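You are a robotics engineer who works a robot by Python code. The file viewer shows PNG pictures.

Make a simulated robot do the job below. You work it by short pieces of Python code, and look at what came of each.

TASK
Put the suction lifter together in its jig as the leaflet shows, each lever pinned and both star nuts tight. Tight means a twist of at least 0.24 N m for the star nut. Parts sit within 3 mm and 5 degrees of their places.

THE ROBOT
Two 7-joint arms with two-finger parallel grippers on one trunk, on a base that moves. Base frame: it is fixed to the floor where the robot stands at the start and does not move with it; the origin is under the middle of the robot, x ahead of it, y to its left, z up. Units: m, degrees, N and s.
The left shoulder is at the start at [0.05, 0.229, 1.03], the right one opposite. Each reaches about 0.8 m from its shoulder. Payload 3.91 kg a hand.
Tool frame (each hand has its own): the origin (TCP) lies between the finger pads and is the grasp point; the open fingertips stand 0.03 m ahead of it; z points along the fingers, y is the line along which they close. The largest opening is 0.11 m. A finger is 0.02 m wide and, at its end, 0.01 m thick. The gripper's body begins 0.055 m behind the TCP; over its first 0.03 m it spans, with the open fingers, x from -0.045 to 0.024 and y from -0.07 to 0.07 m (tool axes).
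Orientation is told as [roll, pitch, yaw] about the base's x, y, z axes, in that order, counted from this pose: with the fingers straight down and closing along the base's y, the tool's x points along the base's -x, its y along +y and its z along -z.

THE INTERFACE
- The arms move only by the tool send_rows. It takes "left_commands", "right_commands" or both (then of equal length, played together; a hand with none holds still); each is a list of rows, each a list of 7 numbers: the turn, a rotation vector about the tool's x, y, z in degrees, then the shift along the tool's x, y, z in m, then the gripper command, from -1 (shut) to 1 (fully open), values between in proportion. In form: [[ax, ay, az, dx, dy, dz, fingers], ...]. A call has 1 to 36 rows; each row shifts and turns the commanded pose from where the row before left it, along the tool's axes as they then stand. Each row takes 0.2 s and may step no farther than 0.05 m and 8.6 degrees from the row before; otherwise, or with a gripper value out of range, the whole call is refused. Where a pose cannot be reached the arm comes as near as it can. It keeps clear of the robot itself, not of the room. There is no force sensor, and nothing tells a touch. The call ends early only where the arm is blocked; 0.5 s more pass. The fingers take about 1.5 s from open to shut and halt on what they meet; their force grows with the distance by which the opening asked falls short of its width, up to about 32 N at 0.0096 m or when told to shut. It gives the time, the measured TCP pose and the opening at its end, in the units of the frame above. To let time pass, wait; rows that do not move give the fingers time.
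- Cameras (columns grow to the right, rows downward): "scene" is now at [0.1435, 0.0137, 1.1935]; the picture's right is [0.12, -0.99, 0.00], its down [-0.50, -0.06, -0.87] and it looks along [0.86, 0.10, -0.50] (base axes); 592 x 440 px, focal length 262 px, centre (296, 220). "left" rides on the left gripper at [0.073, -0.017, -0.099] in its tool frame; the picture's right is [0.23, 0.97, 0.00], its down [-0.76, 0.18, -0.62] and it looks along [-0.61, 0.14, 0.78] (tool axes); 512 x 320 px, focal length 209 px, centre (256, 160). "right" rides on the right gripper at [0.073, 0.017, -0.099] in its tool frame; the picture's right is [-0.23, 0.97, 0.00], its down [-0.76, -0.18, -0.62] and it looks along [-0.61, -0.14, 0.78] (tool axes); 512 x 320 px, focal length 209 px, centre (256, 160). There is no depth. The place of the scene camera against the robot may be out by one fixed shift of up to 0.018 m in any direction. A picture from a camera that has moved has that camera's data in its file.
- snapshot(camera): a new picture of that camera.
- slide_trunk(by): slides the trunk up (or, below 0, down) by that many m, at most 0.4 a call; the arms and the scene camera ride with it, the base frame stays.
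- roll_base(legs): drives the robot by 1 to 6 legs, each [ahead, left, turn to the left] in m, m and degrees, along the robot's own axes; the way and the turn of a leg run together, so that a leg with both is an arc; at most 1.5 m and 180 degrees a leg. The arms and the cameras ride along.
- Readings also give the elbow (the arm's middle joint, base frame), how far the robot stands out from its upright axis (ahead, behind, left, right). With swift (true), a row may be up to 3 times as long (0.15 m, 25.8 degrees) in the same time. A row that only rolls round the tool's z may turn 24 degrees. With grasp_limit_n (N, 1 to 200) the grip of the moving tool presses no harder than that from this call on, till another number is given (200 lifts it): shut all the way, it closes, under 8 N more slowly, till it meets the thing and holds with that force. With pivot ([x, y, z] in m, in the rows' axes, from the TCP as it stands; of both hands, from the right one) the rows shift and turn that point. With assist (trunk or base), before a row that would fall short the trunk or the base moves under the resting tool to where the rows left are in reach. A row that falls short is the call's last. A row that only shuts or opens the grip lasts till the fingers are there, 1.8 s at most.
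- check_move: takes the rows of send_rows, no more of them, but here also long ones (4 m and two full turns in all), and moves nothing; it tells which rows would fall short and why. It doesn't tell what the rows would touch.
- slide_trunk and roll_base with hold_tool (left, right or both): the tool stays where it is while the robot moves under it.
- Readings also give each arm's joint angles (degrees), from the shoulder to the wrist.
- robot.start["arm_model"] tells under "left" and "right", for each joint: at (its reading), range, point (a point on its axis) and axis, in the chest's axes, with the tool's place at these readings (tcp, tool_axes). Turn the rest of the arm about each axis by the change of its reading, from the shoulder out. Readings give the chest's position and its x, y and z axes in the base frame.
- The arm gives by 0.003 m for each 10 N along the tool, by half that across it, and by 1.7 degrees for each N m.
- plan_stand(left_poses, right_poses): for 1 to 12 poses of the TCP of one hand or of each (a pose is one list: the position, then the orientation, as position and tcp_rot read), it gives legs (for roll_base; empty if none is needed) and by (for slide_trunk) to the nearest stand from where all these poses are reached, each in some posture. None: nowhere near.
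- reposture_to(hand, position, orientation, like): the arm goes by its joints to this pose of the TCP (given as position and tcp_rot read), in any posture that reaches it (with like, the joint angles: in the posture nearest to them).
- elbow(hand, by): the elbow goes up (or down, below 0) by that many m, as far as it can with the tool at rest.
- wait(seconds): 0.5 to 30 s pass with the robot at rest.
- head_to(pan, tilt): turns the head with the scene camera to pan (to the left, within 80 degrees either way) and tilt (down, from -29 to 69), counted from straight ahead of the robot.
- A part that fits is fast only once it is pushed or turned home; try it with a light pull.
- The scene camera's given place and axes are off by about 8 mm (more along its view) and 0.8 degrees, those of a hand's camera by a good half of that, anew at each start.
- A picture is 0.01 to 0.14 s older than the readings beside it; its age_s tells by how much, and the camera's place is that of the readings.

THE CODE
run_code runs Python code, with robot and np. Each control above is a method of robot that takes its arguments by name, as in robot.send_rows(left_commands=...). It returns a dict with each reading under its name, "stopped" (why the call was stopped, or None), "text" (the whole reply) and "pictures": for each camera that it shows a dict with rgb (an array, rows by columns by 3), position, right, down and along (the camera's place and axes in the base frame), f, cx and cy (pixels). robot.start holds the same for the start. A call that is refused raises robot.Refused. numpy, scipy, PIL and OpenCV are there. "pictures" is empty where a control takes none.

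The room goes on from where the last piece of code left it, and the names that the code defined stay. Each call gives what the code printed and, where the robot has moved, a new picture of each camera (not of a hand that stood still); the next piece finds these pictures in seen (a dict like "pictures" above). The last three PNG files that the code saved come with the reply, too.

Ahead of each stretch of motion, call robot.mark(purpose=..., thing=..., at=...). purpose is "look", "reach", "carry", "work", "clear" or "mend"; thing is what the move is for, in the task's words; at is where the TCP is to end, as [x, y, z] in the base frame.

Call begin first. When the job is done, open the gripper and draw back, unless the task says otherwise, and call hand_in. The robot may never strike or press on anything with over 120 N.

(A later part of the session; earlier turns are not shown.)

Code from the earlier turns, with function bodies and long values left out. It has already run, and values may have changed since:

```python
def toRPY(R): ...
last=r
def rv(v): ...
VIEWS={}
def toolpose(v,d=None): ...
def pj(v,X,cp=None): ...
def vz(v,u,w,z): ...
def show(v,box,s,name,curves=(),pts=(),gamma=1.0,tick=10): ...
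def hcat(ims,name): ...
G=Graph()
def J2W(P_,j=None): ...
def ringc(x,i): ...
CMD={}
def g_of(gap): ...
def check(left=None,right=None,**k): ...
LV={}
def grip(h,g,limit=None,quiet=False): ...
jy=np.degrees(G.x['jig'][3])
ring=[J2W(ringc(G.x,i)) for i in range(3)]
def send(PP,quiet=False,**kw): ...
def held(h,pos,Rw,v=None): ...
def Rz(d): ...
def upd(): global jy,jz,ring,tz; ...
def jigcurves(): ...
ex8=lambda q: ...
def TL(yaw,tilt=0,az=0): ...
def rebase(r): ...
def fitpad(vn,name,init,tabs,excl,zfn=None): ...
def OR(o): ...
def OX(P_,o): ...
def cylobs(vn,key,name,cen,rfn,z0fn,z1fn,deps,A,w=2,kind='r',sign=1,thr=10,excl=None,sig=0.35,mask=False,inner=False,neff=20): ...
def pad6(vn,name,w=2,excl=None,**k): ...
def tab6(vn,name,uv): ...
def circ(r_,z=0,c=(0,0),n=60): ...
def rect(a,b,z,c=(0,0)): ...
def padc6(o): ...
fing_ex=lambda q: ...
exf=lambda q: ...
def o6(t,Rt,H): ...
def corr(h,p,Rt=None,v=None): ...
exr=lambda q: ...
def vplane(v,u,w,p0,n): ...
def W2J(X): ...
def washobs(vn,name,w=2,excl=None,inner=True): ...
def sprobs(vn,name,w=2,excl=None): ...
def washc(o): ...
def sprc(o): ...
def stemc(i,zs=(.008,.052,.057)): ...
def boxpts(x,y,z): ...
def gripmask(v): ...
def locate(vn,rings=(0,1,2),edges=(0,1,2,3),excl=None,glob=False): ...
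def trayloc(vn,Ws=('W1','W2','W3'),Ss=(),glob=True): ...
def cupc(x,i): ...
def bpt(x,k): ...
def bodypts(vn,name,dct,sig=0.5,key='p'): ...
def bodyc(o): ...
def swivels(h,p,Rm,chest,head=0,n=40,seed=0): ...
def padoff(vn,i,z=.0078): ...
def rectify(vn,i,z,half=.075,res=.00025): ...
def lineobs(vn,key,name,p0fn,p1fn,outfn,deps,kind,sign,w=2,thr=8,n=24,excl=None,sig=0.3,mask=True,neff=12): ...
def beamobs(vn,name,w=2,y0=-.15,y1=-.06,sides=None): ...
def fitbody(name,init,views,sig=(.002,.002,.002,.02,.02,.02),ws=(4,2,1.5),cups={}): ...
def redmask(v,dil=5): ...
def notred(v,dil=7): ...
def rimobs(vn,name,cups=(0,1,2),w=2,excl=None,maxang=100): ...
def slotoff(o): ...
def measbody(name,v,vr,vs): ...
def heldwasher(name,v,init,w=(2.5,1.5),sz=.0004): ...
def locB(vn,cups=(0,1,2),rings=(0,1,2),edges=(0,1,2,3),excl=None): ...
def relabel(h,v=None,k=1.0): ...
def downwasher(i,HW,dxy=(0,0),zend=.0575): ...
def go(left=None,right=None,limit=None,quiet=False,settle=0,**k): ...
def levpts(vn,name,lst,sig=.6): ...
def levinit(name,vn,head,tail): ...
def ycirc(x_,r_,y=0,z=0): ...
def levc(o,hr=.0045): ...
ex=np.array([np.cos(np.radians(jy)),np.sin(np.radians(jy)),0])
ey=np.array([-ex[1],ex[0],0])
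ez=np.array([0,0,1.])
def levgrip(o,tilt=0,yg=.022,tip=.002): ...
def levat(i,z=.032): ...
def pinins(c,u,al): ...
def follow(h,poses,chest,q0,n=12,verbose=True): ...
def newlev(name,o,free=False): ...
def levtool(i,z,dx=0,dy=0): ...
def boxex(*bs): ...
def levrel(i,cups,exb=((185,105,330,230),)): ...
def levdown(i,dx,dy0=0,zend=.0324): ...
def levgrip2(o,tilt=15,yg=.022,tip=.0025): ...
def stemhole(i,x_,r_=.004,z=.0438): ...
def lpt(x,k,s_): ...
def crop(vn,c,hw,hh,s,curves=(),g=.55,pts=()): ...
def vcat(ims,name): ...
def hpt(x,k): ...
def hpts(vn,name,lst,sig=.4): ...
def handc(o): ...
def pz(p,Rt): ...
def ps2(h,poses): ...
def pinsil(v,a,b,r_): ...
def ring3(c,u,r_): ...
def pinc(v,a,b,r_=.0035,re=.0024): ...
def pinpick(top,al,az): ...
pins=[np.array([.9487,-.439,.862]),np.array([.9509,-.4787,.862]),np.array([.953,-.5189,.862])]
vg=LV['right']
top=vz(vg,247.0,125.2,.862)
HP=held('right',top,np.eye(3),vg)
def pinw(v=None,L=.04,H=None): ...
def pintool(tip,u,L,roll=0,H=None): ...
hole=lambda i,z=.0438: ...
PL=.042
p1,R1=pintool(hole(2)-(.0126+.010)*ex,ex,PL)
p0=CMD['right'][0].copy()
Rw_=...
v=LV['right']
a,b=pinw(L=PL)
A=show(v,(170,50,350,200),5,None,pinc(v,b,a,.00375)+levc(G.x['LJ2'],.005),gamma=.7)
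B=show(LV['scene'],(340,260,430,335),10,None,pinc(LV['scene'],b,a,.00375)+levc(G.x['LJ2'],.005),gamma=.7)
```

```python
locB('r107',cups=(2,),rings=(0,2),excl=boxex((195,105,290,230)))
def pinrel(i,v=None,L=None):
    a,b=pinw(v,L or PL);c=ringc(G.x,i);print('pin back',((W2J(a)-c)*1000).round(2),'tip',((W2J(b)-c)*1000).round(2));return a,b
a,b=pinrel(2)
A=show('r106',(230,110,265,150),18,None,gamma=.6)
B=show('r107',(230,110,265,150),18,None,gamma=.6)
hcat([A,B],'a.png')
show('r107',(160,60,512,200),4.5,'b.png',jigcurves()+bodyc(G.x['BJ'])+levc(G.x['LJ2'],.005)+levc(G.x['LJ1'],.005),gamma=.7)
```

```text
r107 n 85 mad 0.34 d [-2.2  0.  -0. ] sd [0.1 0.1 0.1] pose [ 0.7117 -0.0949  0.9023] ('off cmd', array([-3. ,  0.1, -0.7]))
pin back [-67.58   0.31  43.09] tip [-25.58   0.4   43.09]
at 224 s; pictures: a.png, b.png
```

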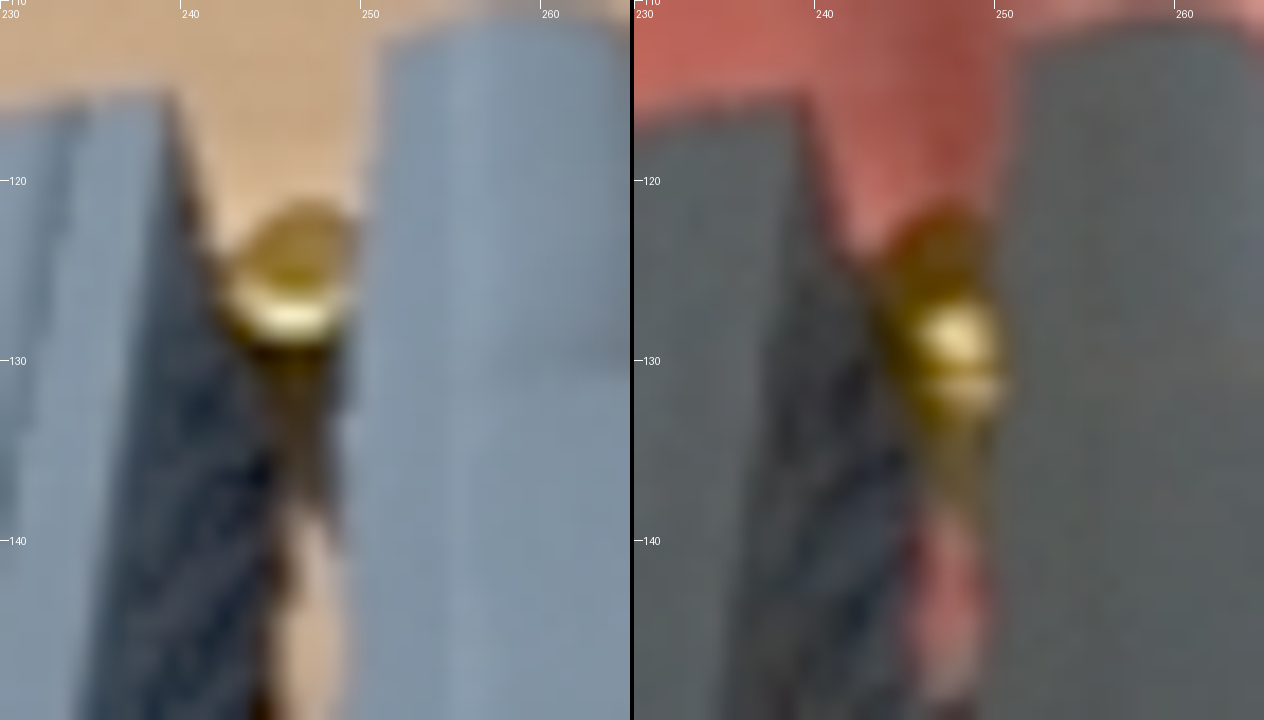

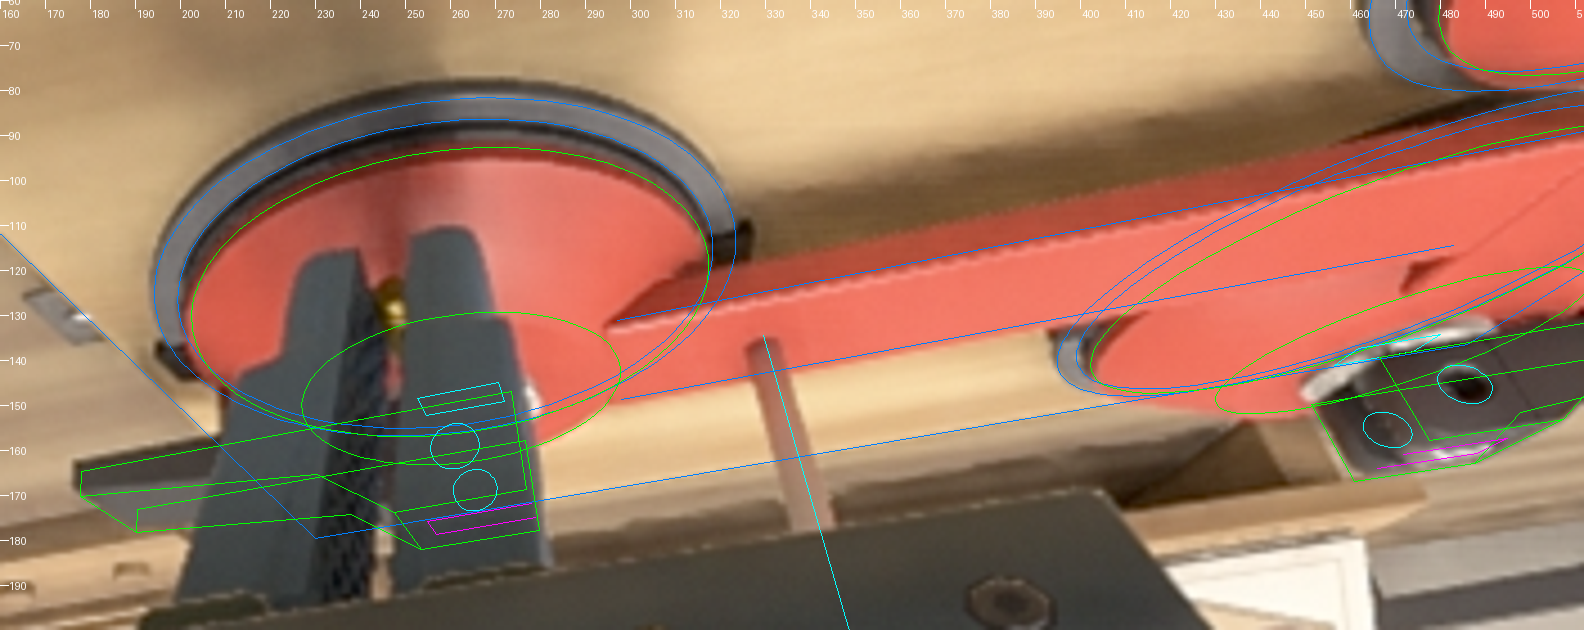

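```python
a=show('l103',(240,12,310,47),12,None,gamma=.6)
b=show('l103',(220,140,290,195),12,None,gamma=.5)
c_=show('r107',(170,152,215,185),14,None,gamma=.6)
hcat([vcat([a,b],'t.png'),c_],'a.png')
```

```text
at 224 s; pictures: t.png, a.png
```

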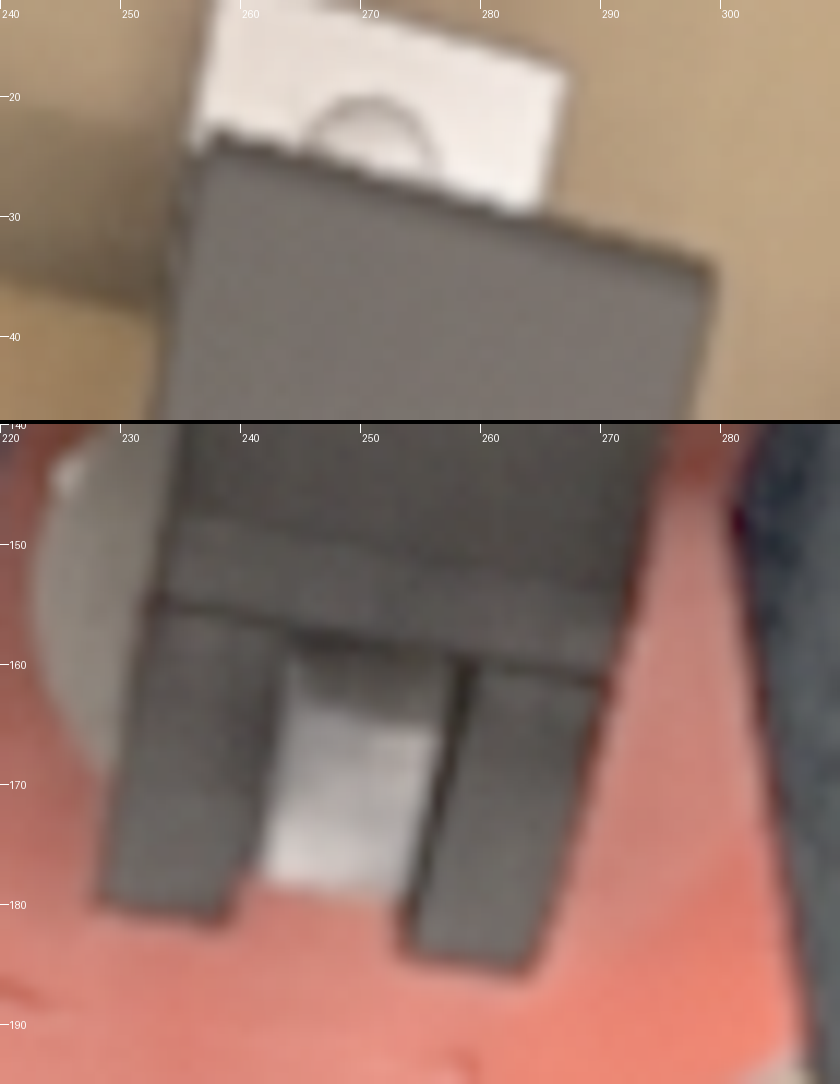

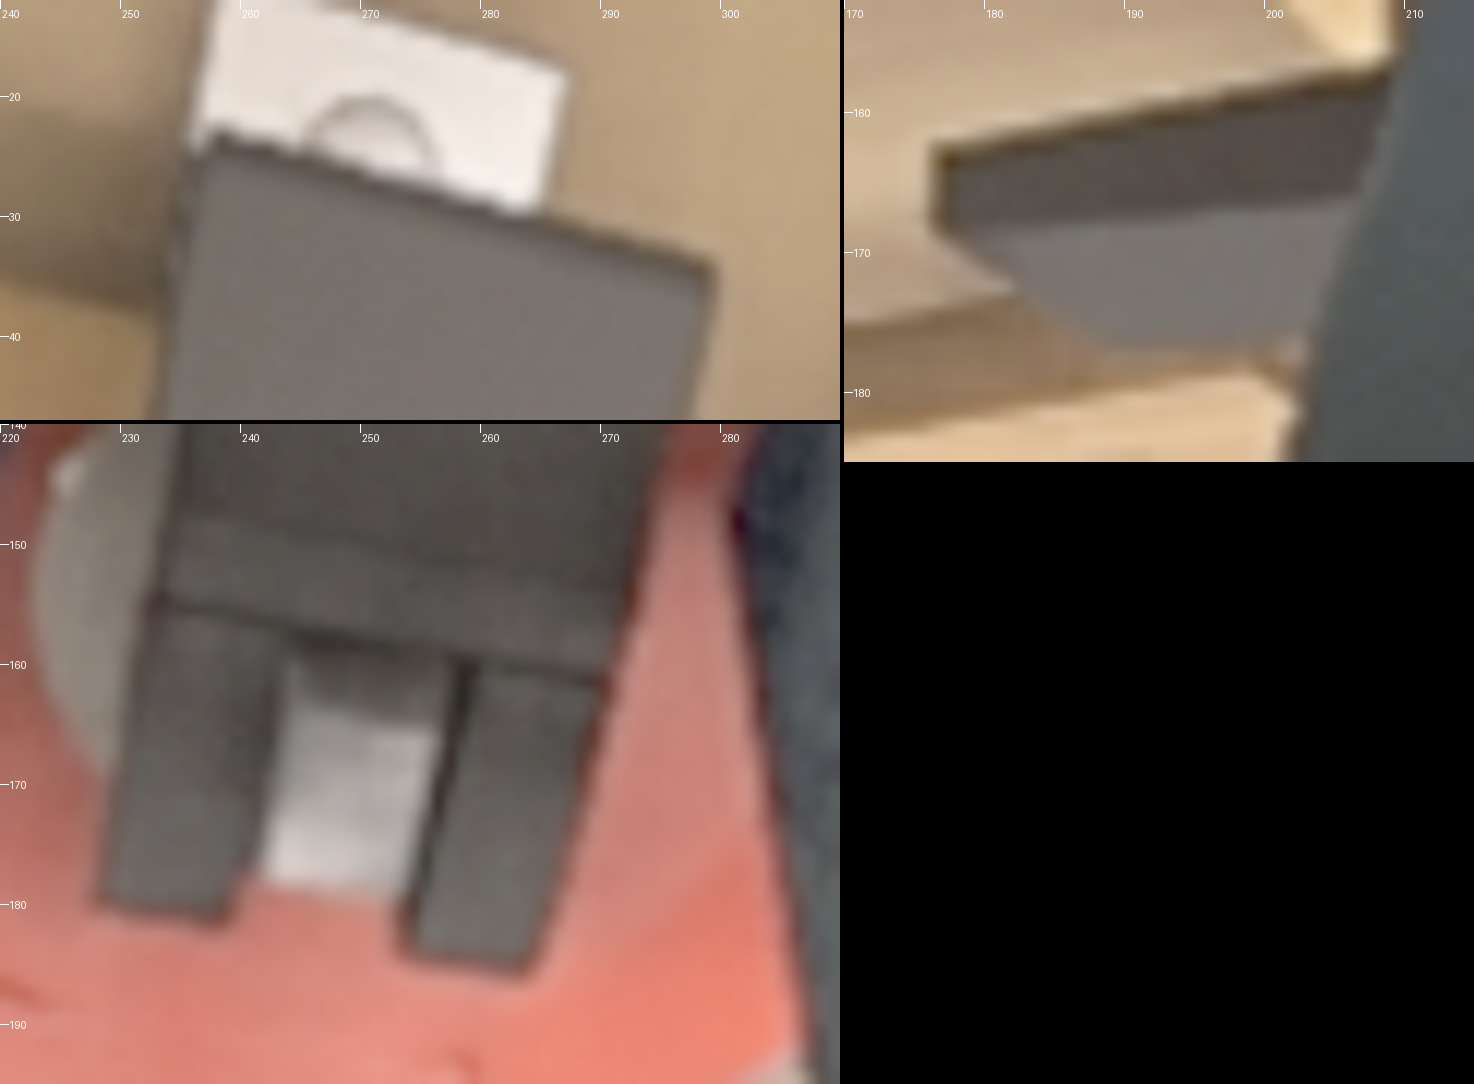

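```python
levpts('l103','LJ2',[('tail',(256.8,22.6)),('tail',(299.8,33.8)),('slot',(232.6,154.5)),('slot',(270.8,161.6)),('top',(234,147.2)),('top',(272.7,154.2))],.35)
levpts('r107','LJ2',[('tailb+',(176.1,162.3)),('tail+',(176.2,168.5)),('tail-',(188.5,177.2))],.35)
levpts('r107','LJ1',[('hole-',(485,145.2))],.5)
G.pr['LJ2'][1][:]=[.002,.002,.002,.01,.01,.02]
G.solve(free=['LJ2','v_r107','v_l103']);G.report('LJ2');G.report('r107');o=G.x['LJ2']
print('LJ2',((W2J(o[:3])-ringc(G.x,2))*1000).round(2),(np.degrees(o[3:])-[0,0,jy]).round(2),G.sd['LJ2'][:3]*1000,VIEWS['r107']['d'],np.degrees(VIEWS['r107']['d'][3:]))
print('hole',((W2J(OX([.0126,0,.0099],o))-ringc(G.x,2))*1000).round(2))
a,b=pinrel(2)
print(G.x['ringd'],G.x['left'],G.x['right'])
```

```text
('l103', 'LJ2p') 12 rms 1.31 med -0.34
('r107', 'LJ2p') 6 rms 2.63 med 2.58
('r107', 'sil01') 14 rms 0.99 med 0.26
('r107', 'sil21') 34 rms 0.64 med 0.33
('r107', 'edge1') 16 rms 0.36 med -0.21
('r107', 'edge2') 21 rms 1.21 med -0.23
('r107', 'LJ2p') 6 rms 2.63 med 2.58
('r107', 'LJ1p') 2 rms 0.72 med 0.70
LJ2 [-0.48 -0.61 33.95] [   0.28   -0.27 -180.23] [0.2567 0.1168 0.5957] [-0.0021  0.0001  0.     -0.0005 -0.0019  0.0007] [-0.0292 -0.108   0.0421]
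hole [-13.13  -0.61  43.79]
pin back [-67.51   0.36  43.1 ] tip [-25.51   0.47  43.11]
[0.0602 0.065  0.0046 0.    ] [-0.0006  0.002   0.0036  0.0021 -0.0026  0.0007] [-0.002   0.0056 -0.0013 -0.0094 -0.0051 -0.0027]
at 224 s; pictures: none, as the robot has not moved
```

```python
p0=CMD['right'][0].copy();dl=-.00085*ey+.0005*ez
robot.mark(purpose='work',thing='pin',at=(p0+dl+.034*ex).tolist())
go(right=[(p0+dl+.006*ex,None,None,.006),(p0+dl+.0185*ex,None,None,.003)],settle=2)
vn=LV['right']['name'];locB(vn,cups=(2,),rings=(0,2),excl=boxex((195,105,290,230)));a,b=pinrel(2)
A=show(vn,(230,110,265,150),14,None,gamma=.6)
B=show(vn,(150,60,350,200),5,None,levc(G.x['LJ2'],.005),gamma=.7)
hcat([A,B],'a.png')
```

```text
right pos [ 0.7327 -0.0949  0.9029] rpy [  0.2 -26.9   2.8] gap 0.0062 | off cmd mm [-0.4  0.1 -0.6] deg [0.16 0.03 0.13] 
   joints [102.1, 45.1, -110.9, 129.0, -118.9, 72.1, -92.2] elbow [0.5878, -0.3871, 1.1509]
t 226.0 stopped None chest [0.3099, 0.0509, 1.1084] views ['s108', 'r108']
r108 n 87 mad 0.36 d [-1.8 -0.4  0.2] sd [0.1 0.1 0.1] pose [ 0.731  -0.0953  0.9031] ('off cmd', array([-2.2, -0.4, -0.5]))
pin back [-48.29  -1.03  43.85] tip [-6.29 -0.92 43.89]
at 226 s; pictures: scene, right, a.png
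```

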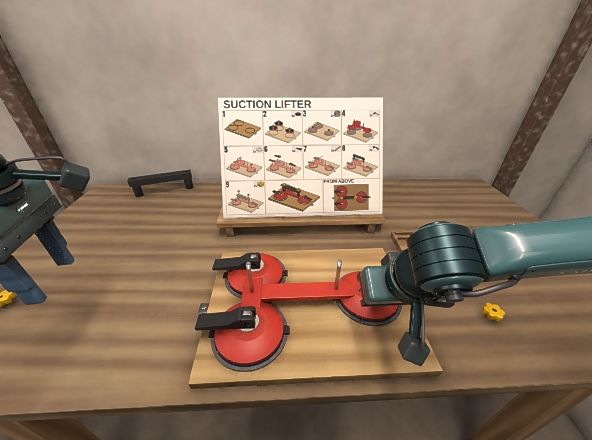

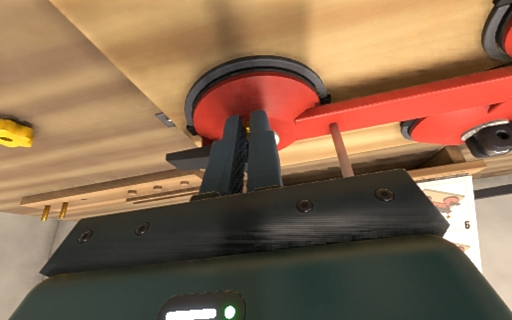

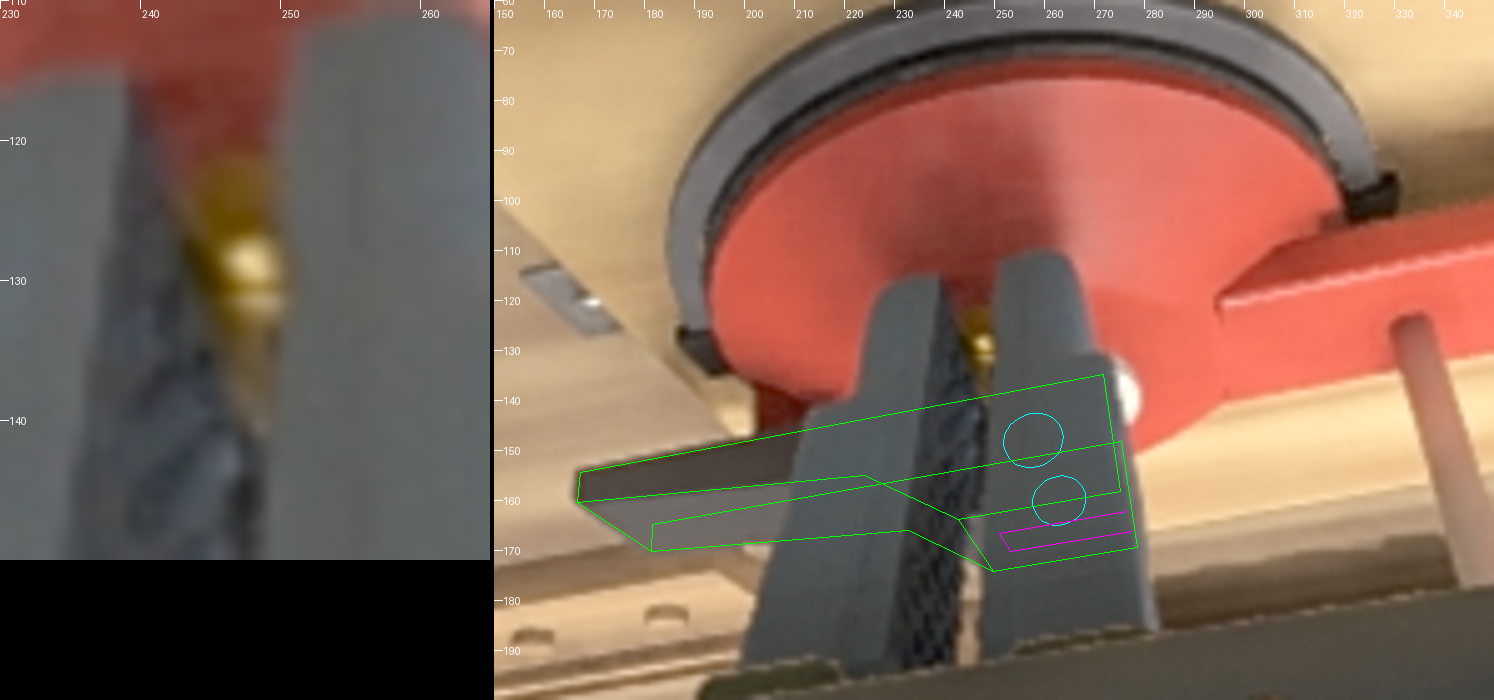

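```python
p0=CMD['right'][0].copy()
go(right=[(p0+.0003*ey-.0002*ez+.003*ex,None,None,.003),(p0+.0003*ey-.0002*ez+.015*ex,None,None,.003)],settle=2)
vn=LV['right']['name'];locB(vn,cups=(2,),rings=(0,2),excl=boxex((195,105,290,230)));a,b=pinrel(2)
A=show(vn,(230,110,265,150),14,None,gamma=.6)
B=show(vn,(140,40,350,200),5,None,levc(G.x['LJ2'],.005),gamma=.7)
hcat([A,B],'a.png')
```

```text
right pos [ 0.7478 -0.094   0.903 ] rpy [  0.1 -26.8   2.8] gap 0.0062 | off cmd mm [-0.3 -0.1 -0.3] deg [0.1  0.09 0.07] 
   joints [101.8, 44.1, -110.5, 125.8, -118.0, 71.1, -94.3] elbow [0.5914, -0.3782, 1.1526]
t 227.9 stopped None chest [0.3099, 0.0509, 1.1084] views ['s109', 'r109']
r109 n 80 mad 0.30 d [-1.7  0.3  0.4] sd [0.1 0.1 0.1] pose [ 0.7461 -0.0937  0.9034] ('off cmd', array([-2. ,  0.2,  0.1]))
pin back [-33.13  -0.18  44.21] tip [ 8.87 -0.09 44.2 ]
at 228 s; pictures: scene, right, a.png
```

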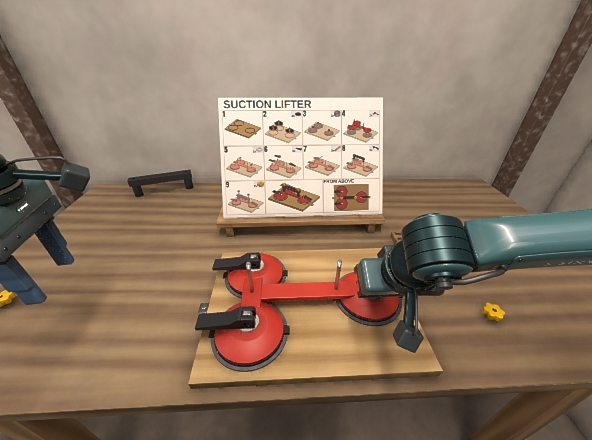

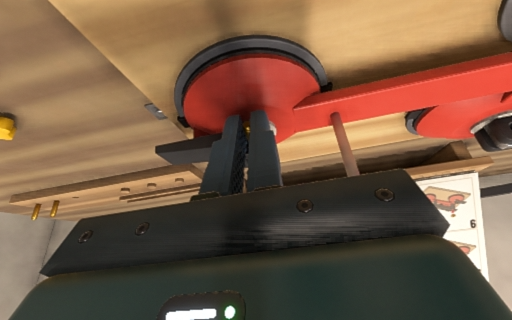

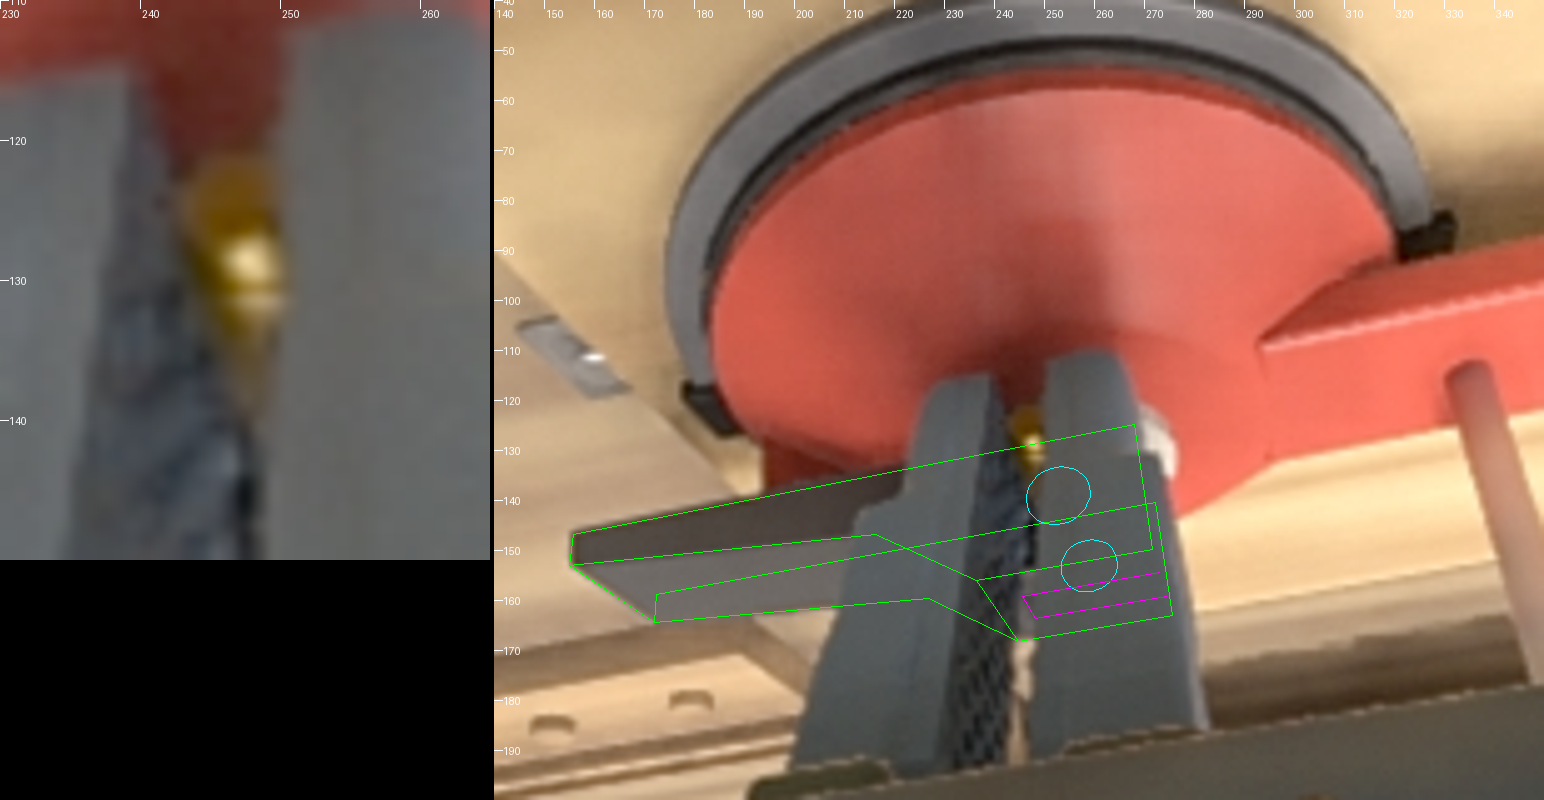

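```python
pin_ins=CMD['right'][0].copy()
grip('right',g_of(.020),quiet=True)
go(right=[(pin_ins-.019*ex,None,None,.01)],settle=1)
vn=LV['right']['name'];locB(vn,cups=(2,),rings=(0,2),excl=boxex((185,105,300,230)));v=LV['right']
def pinat(i,xb,sg=1,y=0,z=.0438):
    c=ringc(G.x,i);return J2W(c+[xb,y,z]),J2W(c+[xb+sg*PL,y,z])
a,b=pinat(2,-.0331,1,-.0004,.0438)
A=show(vn,(225,110,285,175),12,None,gamma=.6)
B=show(vn,(225,110,285,175),12,None,levc(G.x['LJ2'],.005)+pinc(v,b,a,.00375),gamma=.6)
hcat([A,B],'a.png')
```

```text
right pos [ 0.7288 -0.0956  0.903 ] rpy [  0.1 -26.8   2.8] gap 0.0206 | off cmd mm [-0.4 -0.8 -0.3] deg [0.1  0.06 0.06] 
   joints [101.9, 45.3, -110.5, 129.9, -119.2, 72.7, -91.6] elbow [0.59, -0.3851, 1.1497]
t 229.6 stopped None chest [0.3099, 0.0509, 1.1084] views ['s111', 'r111']
r111 n 80 mad 0.30 d [-1.8  0.5  0.4] sd [0.1 0.1 0.1] pose [ 0.727  -0.0951  0.9034] ('off cmd', array([-2.2, -0.3,  0.1]))
at 230 s; pictures: scene, right, a.png
```

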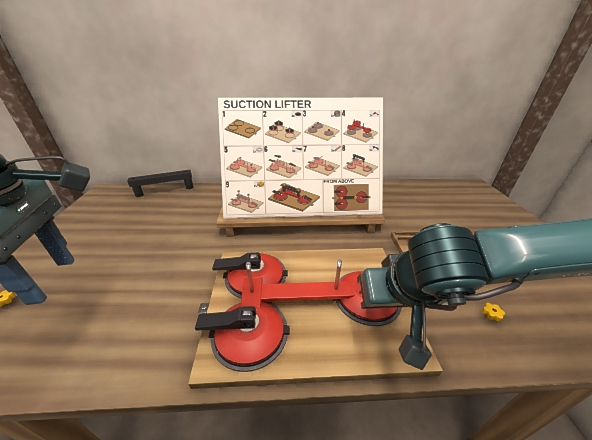

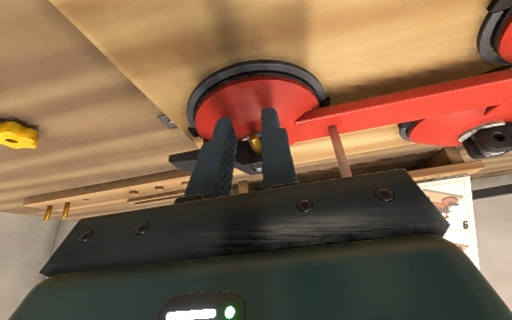

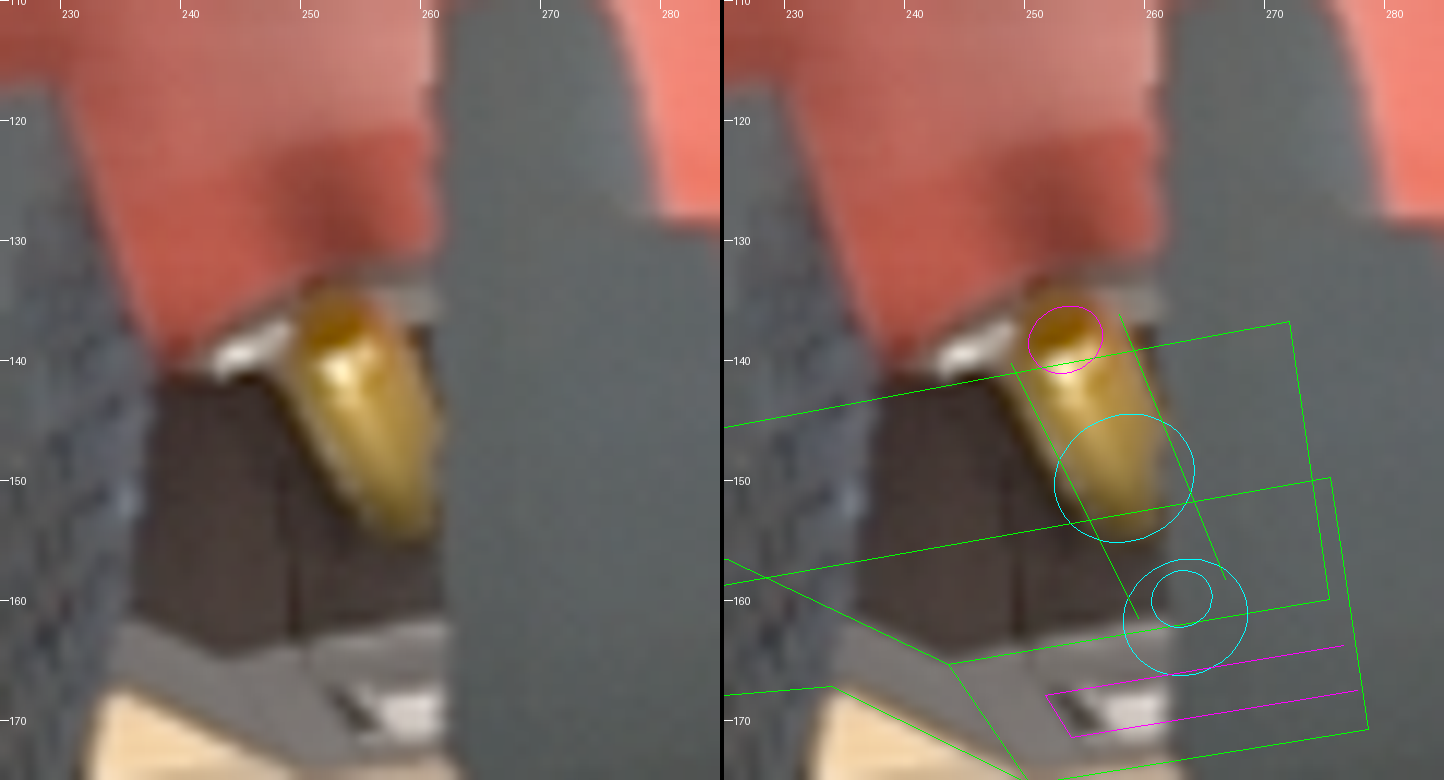

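```python
grip('right',-1,limit=25,quiet=True)
go(right=[(pin_ins-.0155*ex-.0008*ez,None,None,.004),(pin_ins-.0032*ex-.0008*ez,None,None,.0025)],settle=2)
vn=LV['right']['name'];locB(vn,cups=(2,),rings=(0,2),excl=boxex((195,105,290,230)));v=LV['right']
t,Rt=toolpose(v);print('finger corner',((W2J(t+Rt@[-.01,0,.031])-ringc(G.x,2))*1000).round(1))
show(vn,(140,40,350,200),5,'a.png',levc(G.x['LJ2'],.005),gamma=.7)
```

```text
right pos [ 0.7449 -0.0936  0.9012] rpy [  0.1 -26.9   2.8] gap 0.0 | off cmd mm [-0.   0.5 -1.4] deg [ 0.1  -0.01  0.08] 
   joints [102.1, 44.1, -111.4, 126.5, -118.6, 70.8, -93.3] elbow [0.5941, -0.3812, 1.1534]
t 232.7 stopped None chest [0.3107, 0.0501, 1.1101] views ['s113', 'r113']
r113 n 82 mad 0.33 d [-2.3 -0.5  0.8] sd [0.1 0.1 0.1] pose [ 0.7426 -0.0941  0.9019] ('off cmd', array([-2.4, -0. , -0.6]))
finger corner [-21.3  -0.3  42.6]
at 233 s; pictures: scene, right, a.png
```

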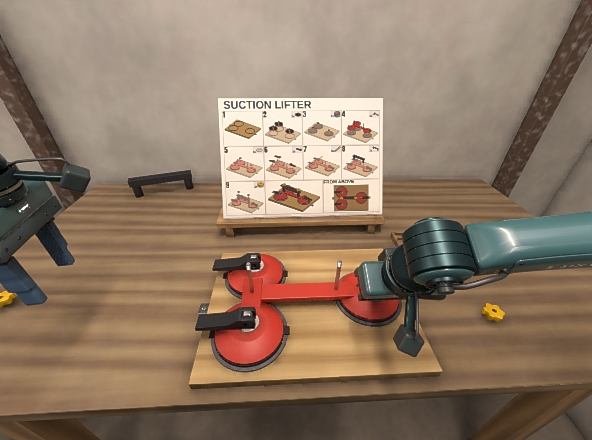

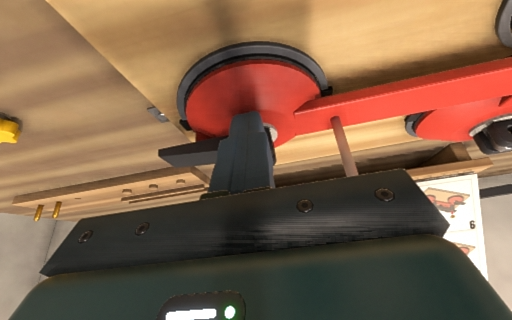

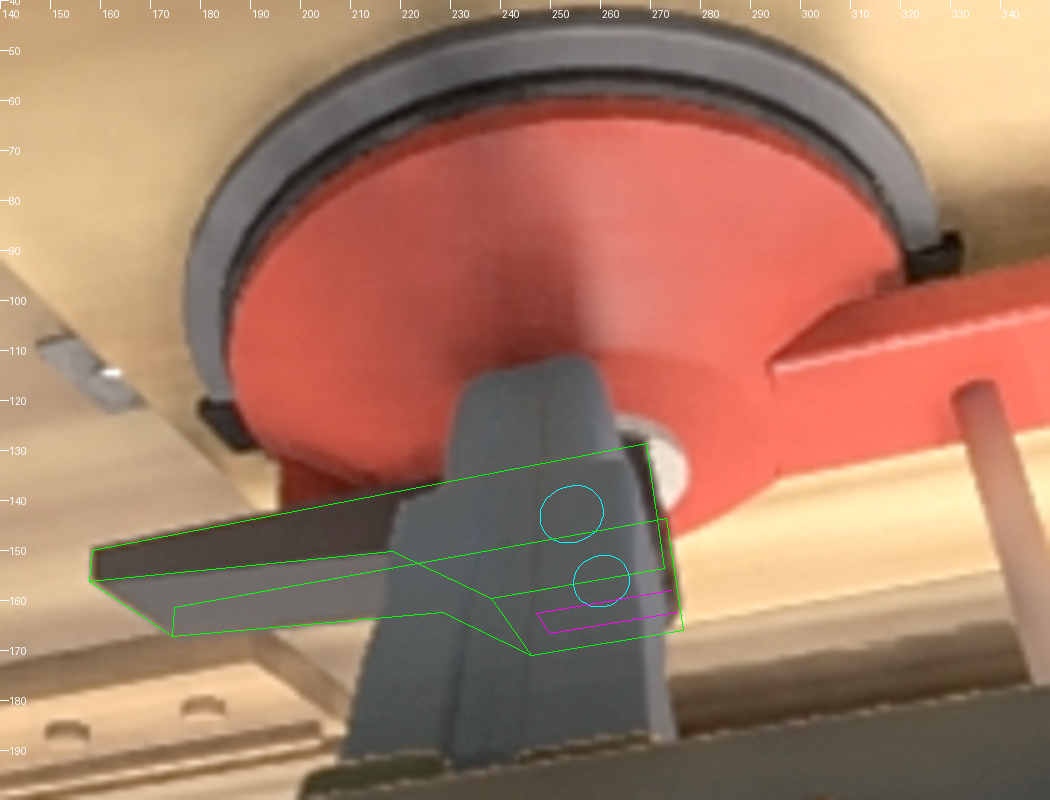

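```python
p0=CMD['right'][0].copy();R1=CMD['right'][1].copy()
robot.mark(purpose='clear',thing='pin',at=[.725,-.14,.94])
go(right=[(p0-.012*ex+.003*ez,None,g_of(.008),.012),(np.array([.725,-.14,.94]),Rz(-16)@R1,g_of(.022))],settle=1)
vn=LV['right']['name'];locB(vn,cups=(2,),rings=(0,2),excl=boxex((185,105,300,230)));v=LV['right']
a,b=pinat(2,-.021,1,-.0004,.0435)
A=crop(vn,hole(2),40,35,11,g=.6)
B=crop(vn,hole(2),40,35,11,levc(G.x['LJ2'],.005)+pinc(v,b,a,.00375),g=.6)
hcat([A,B],'a.png')
sv=LV['scene'];A=crop(sv['name'],hole(2),22,22,18,g=.6)
B=crop(sv['name'],hole(2),22,22,18,levc(G.x['LJ2'],.005)+pinc(sv,b,a,.00375),g=.6)
hcat([A,B],'b.png')
```

```text
right pos [ 0.7237 -0.1399  0.9394] rpy [ -0.  -26.8 -13.5] gap 0.0222 | off cmd mm [-1.3  0.1 -0.6] deg [-0.01  0.05 -0.29] 
   joints [107.0, 50.5, -108.5, 131.9, -112.6, 81.5, -82.6] elbow [0.5662, -0.4065, 1.1683]
t 234.6 stopped None chest [0.3107, 0.0501, 1.1101] views ['s114', 'r114']
r114 n 62 mad 0.24 d [-1.1  0.   0.3] sd [0.1 0.1 0.2] pose [ 0.7226 -0.1399  0.9397] ('off cmd', array([-2.4,  0.1, -0.3]))
at 235 s; pictures: scene, right, a.png, b.png
```

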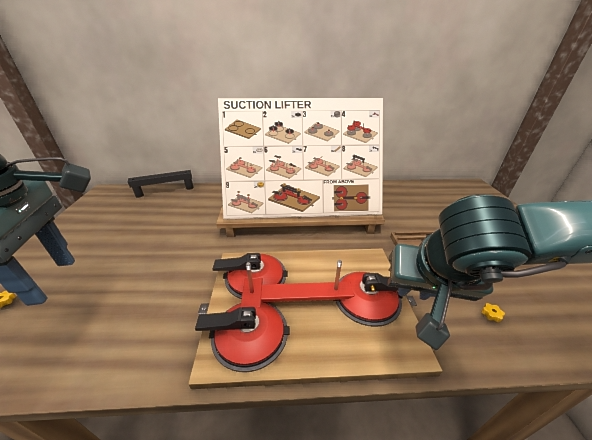

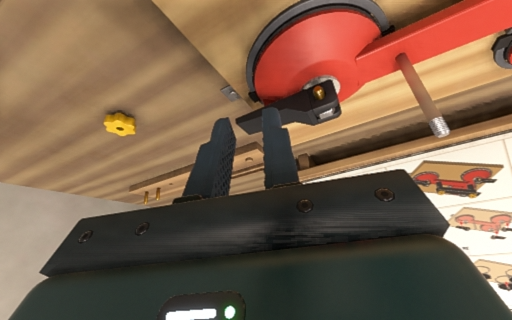

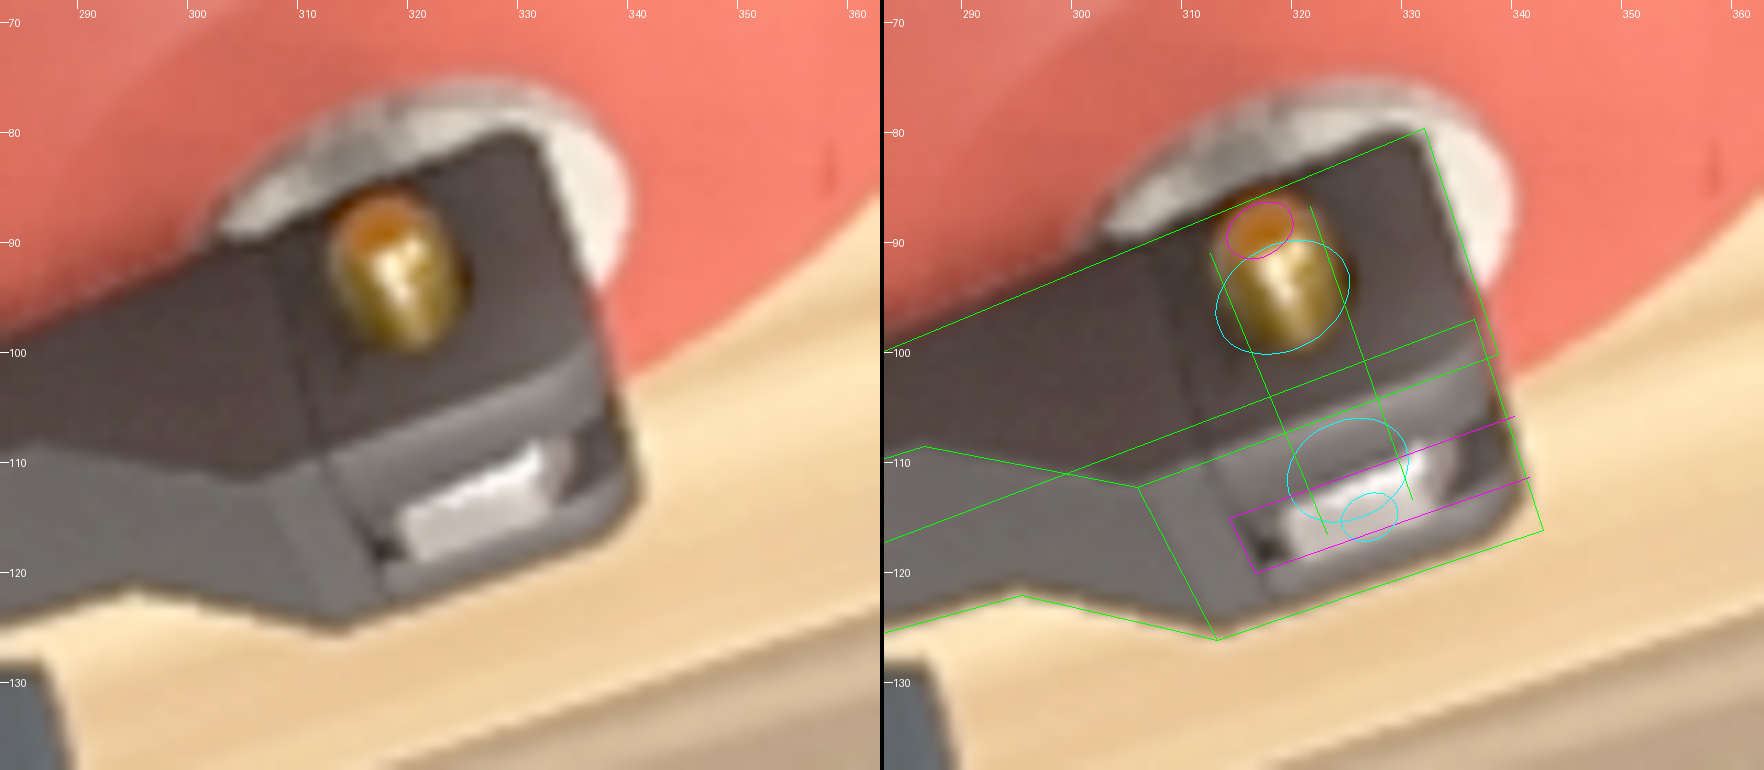

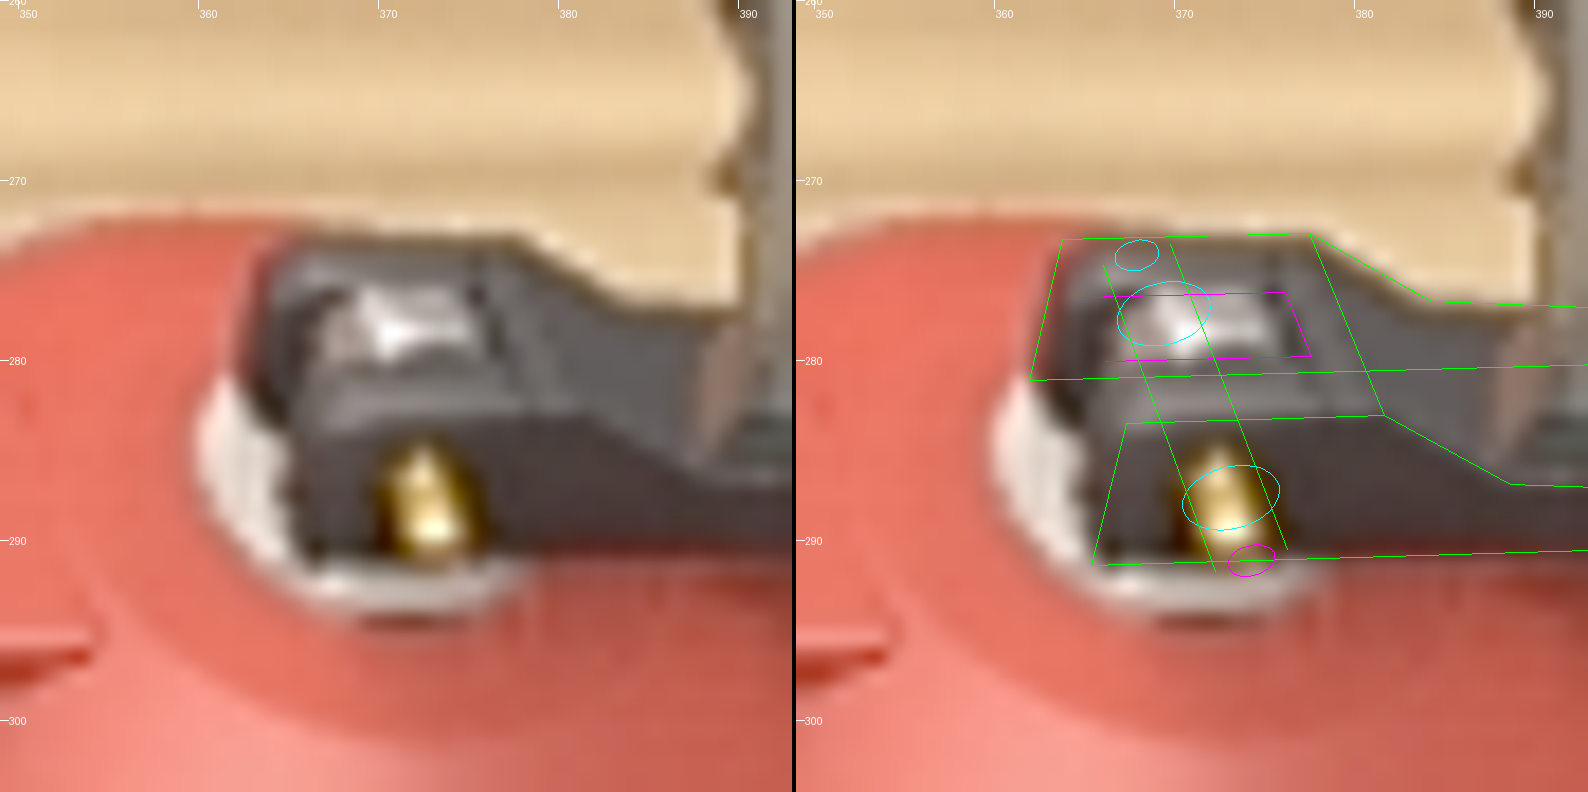

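```python
pP,RP=pinpick(pins[1],63,10)
Rw_=[(np.array([.80,-.30,.975]),TL(-90,36,10),None),(np.array([.86,-.44,.935]),TL(-150,52,10),None),(pP-.03*RP[:,2]+[0,0,.006],RP,None,.03),(pP+[.0008,0,.0008],RP,None,.015)]
check(right=Rw_)
robot.mark(purpose='reach',thing='pin',at=pP.tolist())
go(right=Rw_,settle=2)
v=LV['right'];top=vz(v,247,125.2,.862)
C=sum([pinc(v,p-[0,0,.0275],p,.00375) for p in pins],[])
show(v,(170,80,350,180),7,'a.png',C,gamma=.8)
print(held('right',pins[1],np.eye(3))[0])
```

```text
26 rows: every row is in reach
right pos [ 0.9304 -0.4829  0.8698] rpy [  -0.3   62.9 -170.4] gap 0.0222 | off cmd mm [ 0.  -0.5 -1.8] deg [ 0.13  0.08 -0.11] 
   joints [63.5, 67.5, -81.9, 61.0, -30.6, 17.5, -66.7] elbow [0.4838, -0.4568, 1.0536]
t 240.3 stopped None chest [0.3111, 0.0502, 1.1147] views ['s115', 'r115']
[ 0.0026 -0.0006  0.0222]
at 240 s; pictures: scene, right, a.png
```

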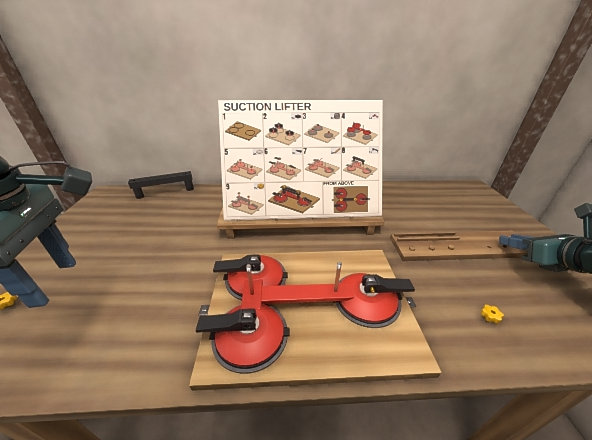

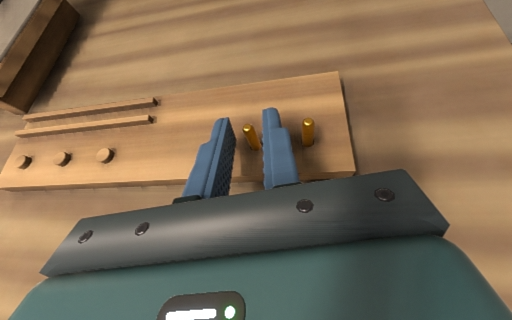

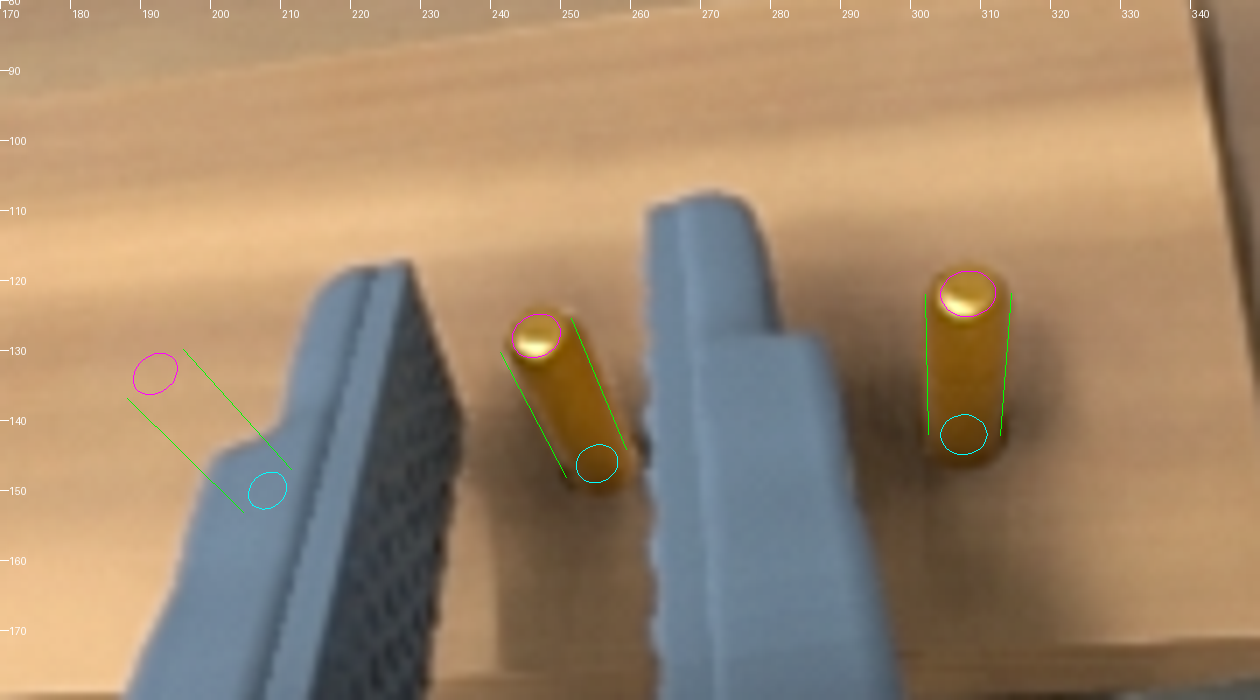

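```python
p0=CMD['right'][0].copy()
send({'right':[(p0+[-.0016,.0003,0],CMD['right'][1],g_of(.014))]},quiet=True)
grip('right',-1,limit=25)
vg=LV['right']
show(vg,(230,110,265,150),18,'a.png',gamma=.6)
p1,R1=pintool(hole(0)-(.0126+.010)*ex,ex,PL)
p0=CMD['right'][0].copy()
Rw_=[(p0+[0,0,.012],None,None,.01),(p0+[0,0,.03],None,None,.02),(np.array([.885,-.42,.955]),TL(-150,50,10),None),(np.array([.80,-.28,.985]),TL(-95,36,10),None),(np.array([.70,-.08,.985]),TL(-35,28,5),None),(np.array([.635,.07,.95]),TL(-3,27,3),None),(p1+[-.006,-.003,.015],R1,None,.03),(p1,R1,None,.012)]
check(right=Rw_)
follow('right',[(str(i),w[0],w[1] if w[1] is not None else RP) for i,w in enumerate(Rw_)],np.array(last['chest position']),last['right_joint angles'])
```

```text
right pos [ 0.9299 -0.4819  0.8696] rpy [  -0.5   62.9 -170.4] gap 0.0065 | off cmd mm [ 1.2  0.3 -2. ] deg [ 0.19  0.13 -0.03] 
   joints [63.4, 67.9, -82.0, 61.6, -30.7, 17.2, -66.6] elbow [0.4828, -0.46, 1.0549]
t 241.9 stopped None chest [0.3112, 0.0502, 1.1147] views ['s117', 'r117']
31 rows: every row is in reach
   0         [ 62.  69. -77.  63. -40.  18. -59.] err 0.000 minmargin 60 minj6 17 elbow [ 0.48 -0.46  1.06]
   1         [ 62.  70. -74.  65. -49.  20. -51.] err 0.000 minmargin 61 minj6 18 elbow [ 0.47 -0.46  1.06]
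   2         [ 75.  78. -79.  88. -93.  36. -20.] err 0.000 minmargin 56 minj6 20 elbow [ 0.44 -0.48  1.1 ]
   3         [  79.   77.  -73.  117. -108.   66.  -42.] err 0.000 minmargin 27 minj6 38 elbow [ 0.45 -0.48  1.1 ]
   4         [  97.   46.  -88.  135. -110.   88.  -55.] err 0.000 minmargin 9 minj6 68 elbow [ 0.59 -0.39  1.14]
   5         [ 111.    7. -103.  127. -104.   81.  -55.] err 0.000 minmargin 9 minj6 81 elbow [ 0.65 -0.2   1.22]
   6         [ 109.   -5. -107.  117. -105.   79.  -58.] err 0.000 minmargin 18 minj6 79 elbow [ 0.65 -0.13  1.21]
   7         [ 105.   -5. -108.  116. -108.   79.  -58.] err 0.000 minmargin 18 minj6 79 elbow [ 0.66 -0.13  1.19]
at 242 s; pictures: scene, right, a.png
```

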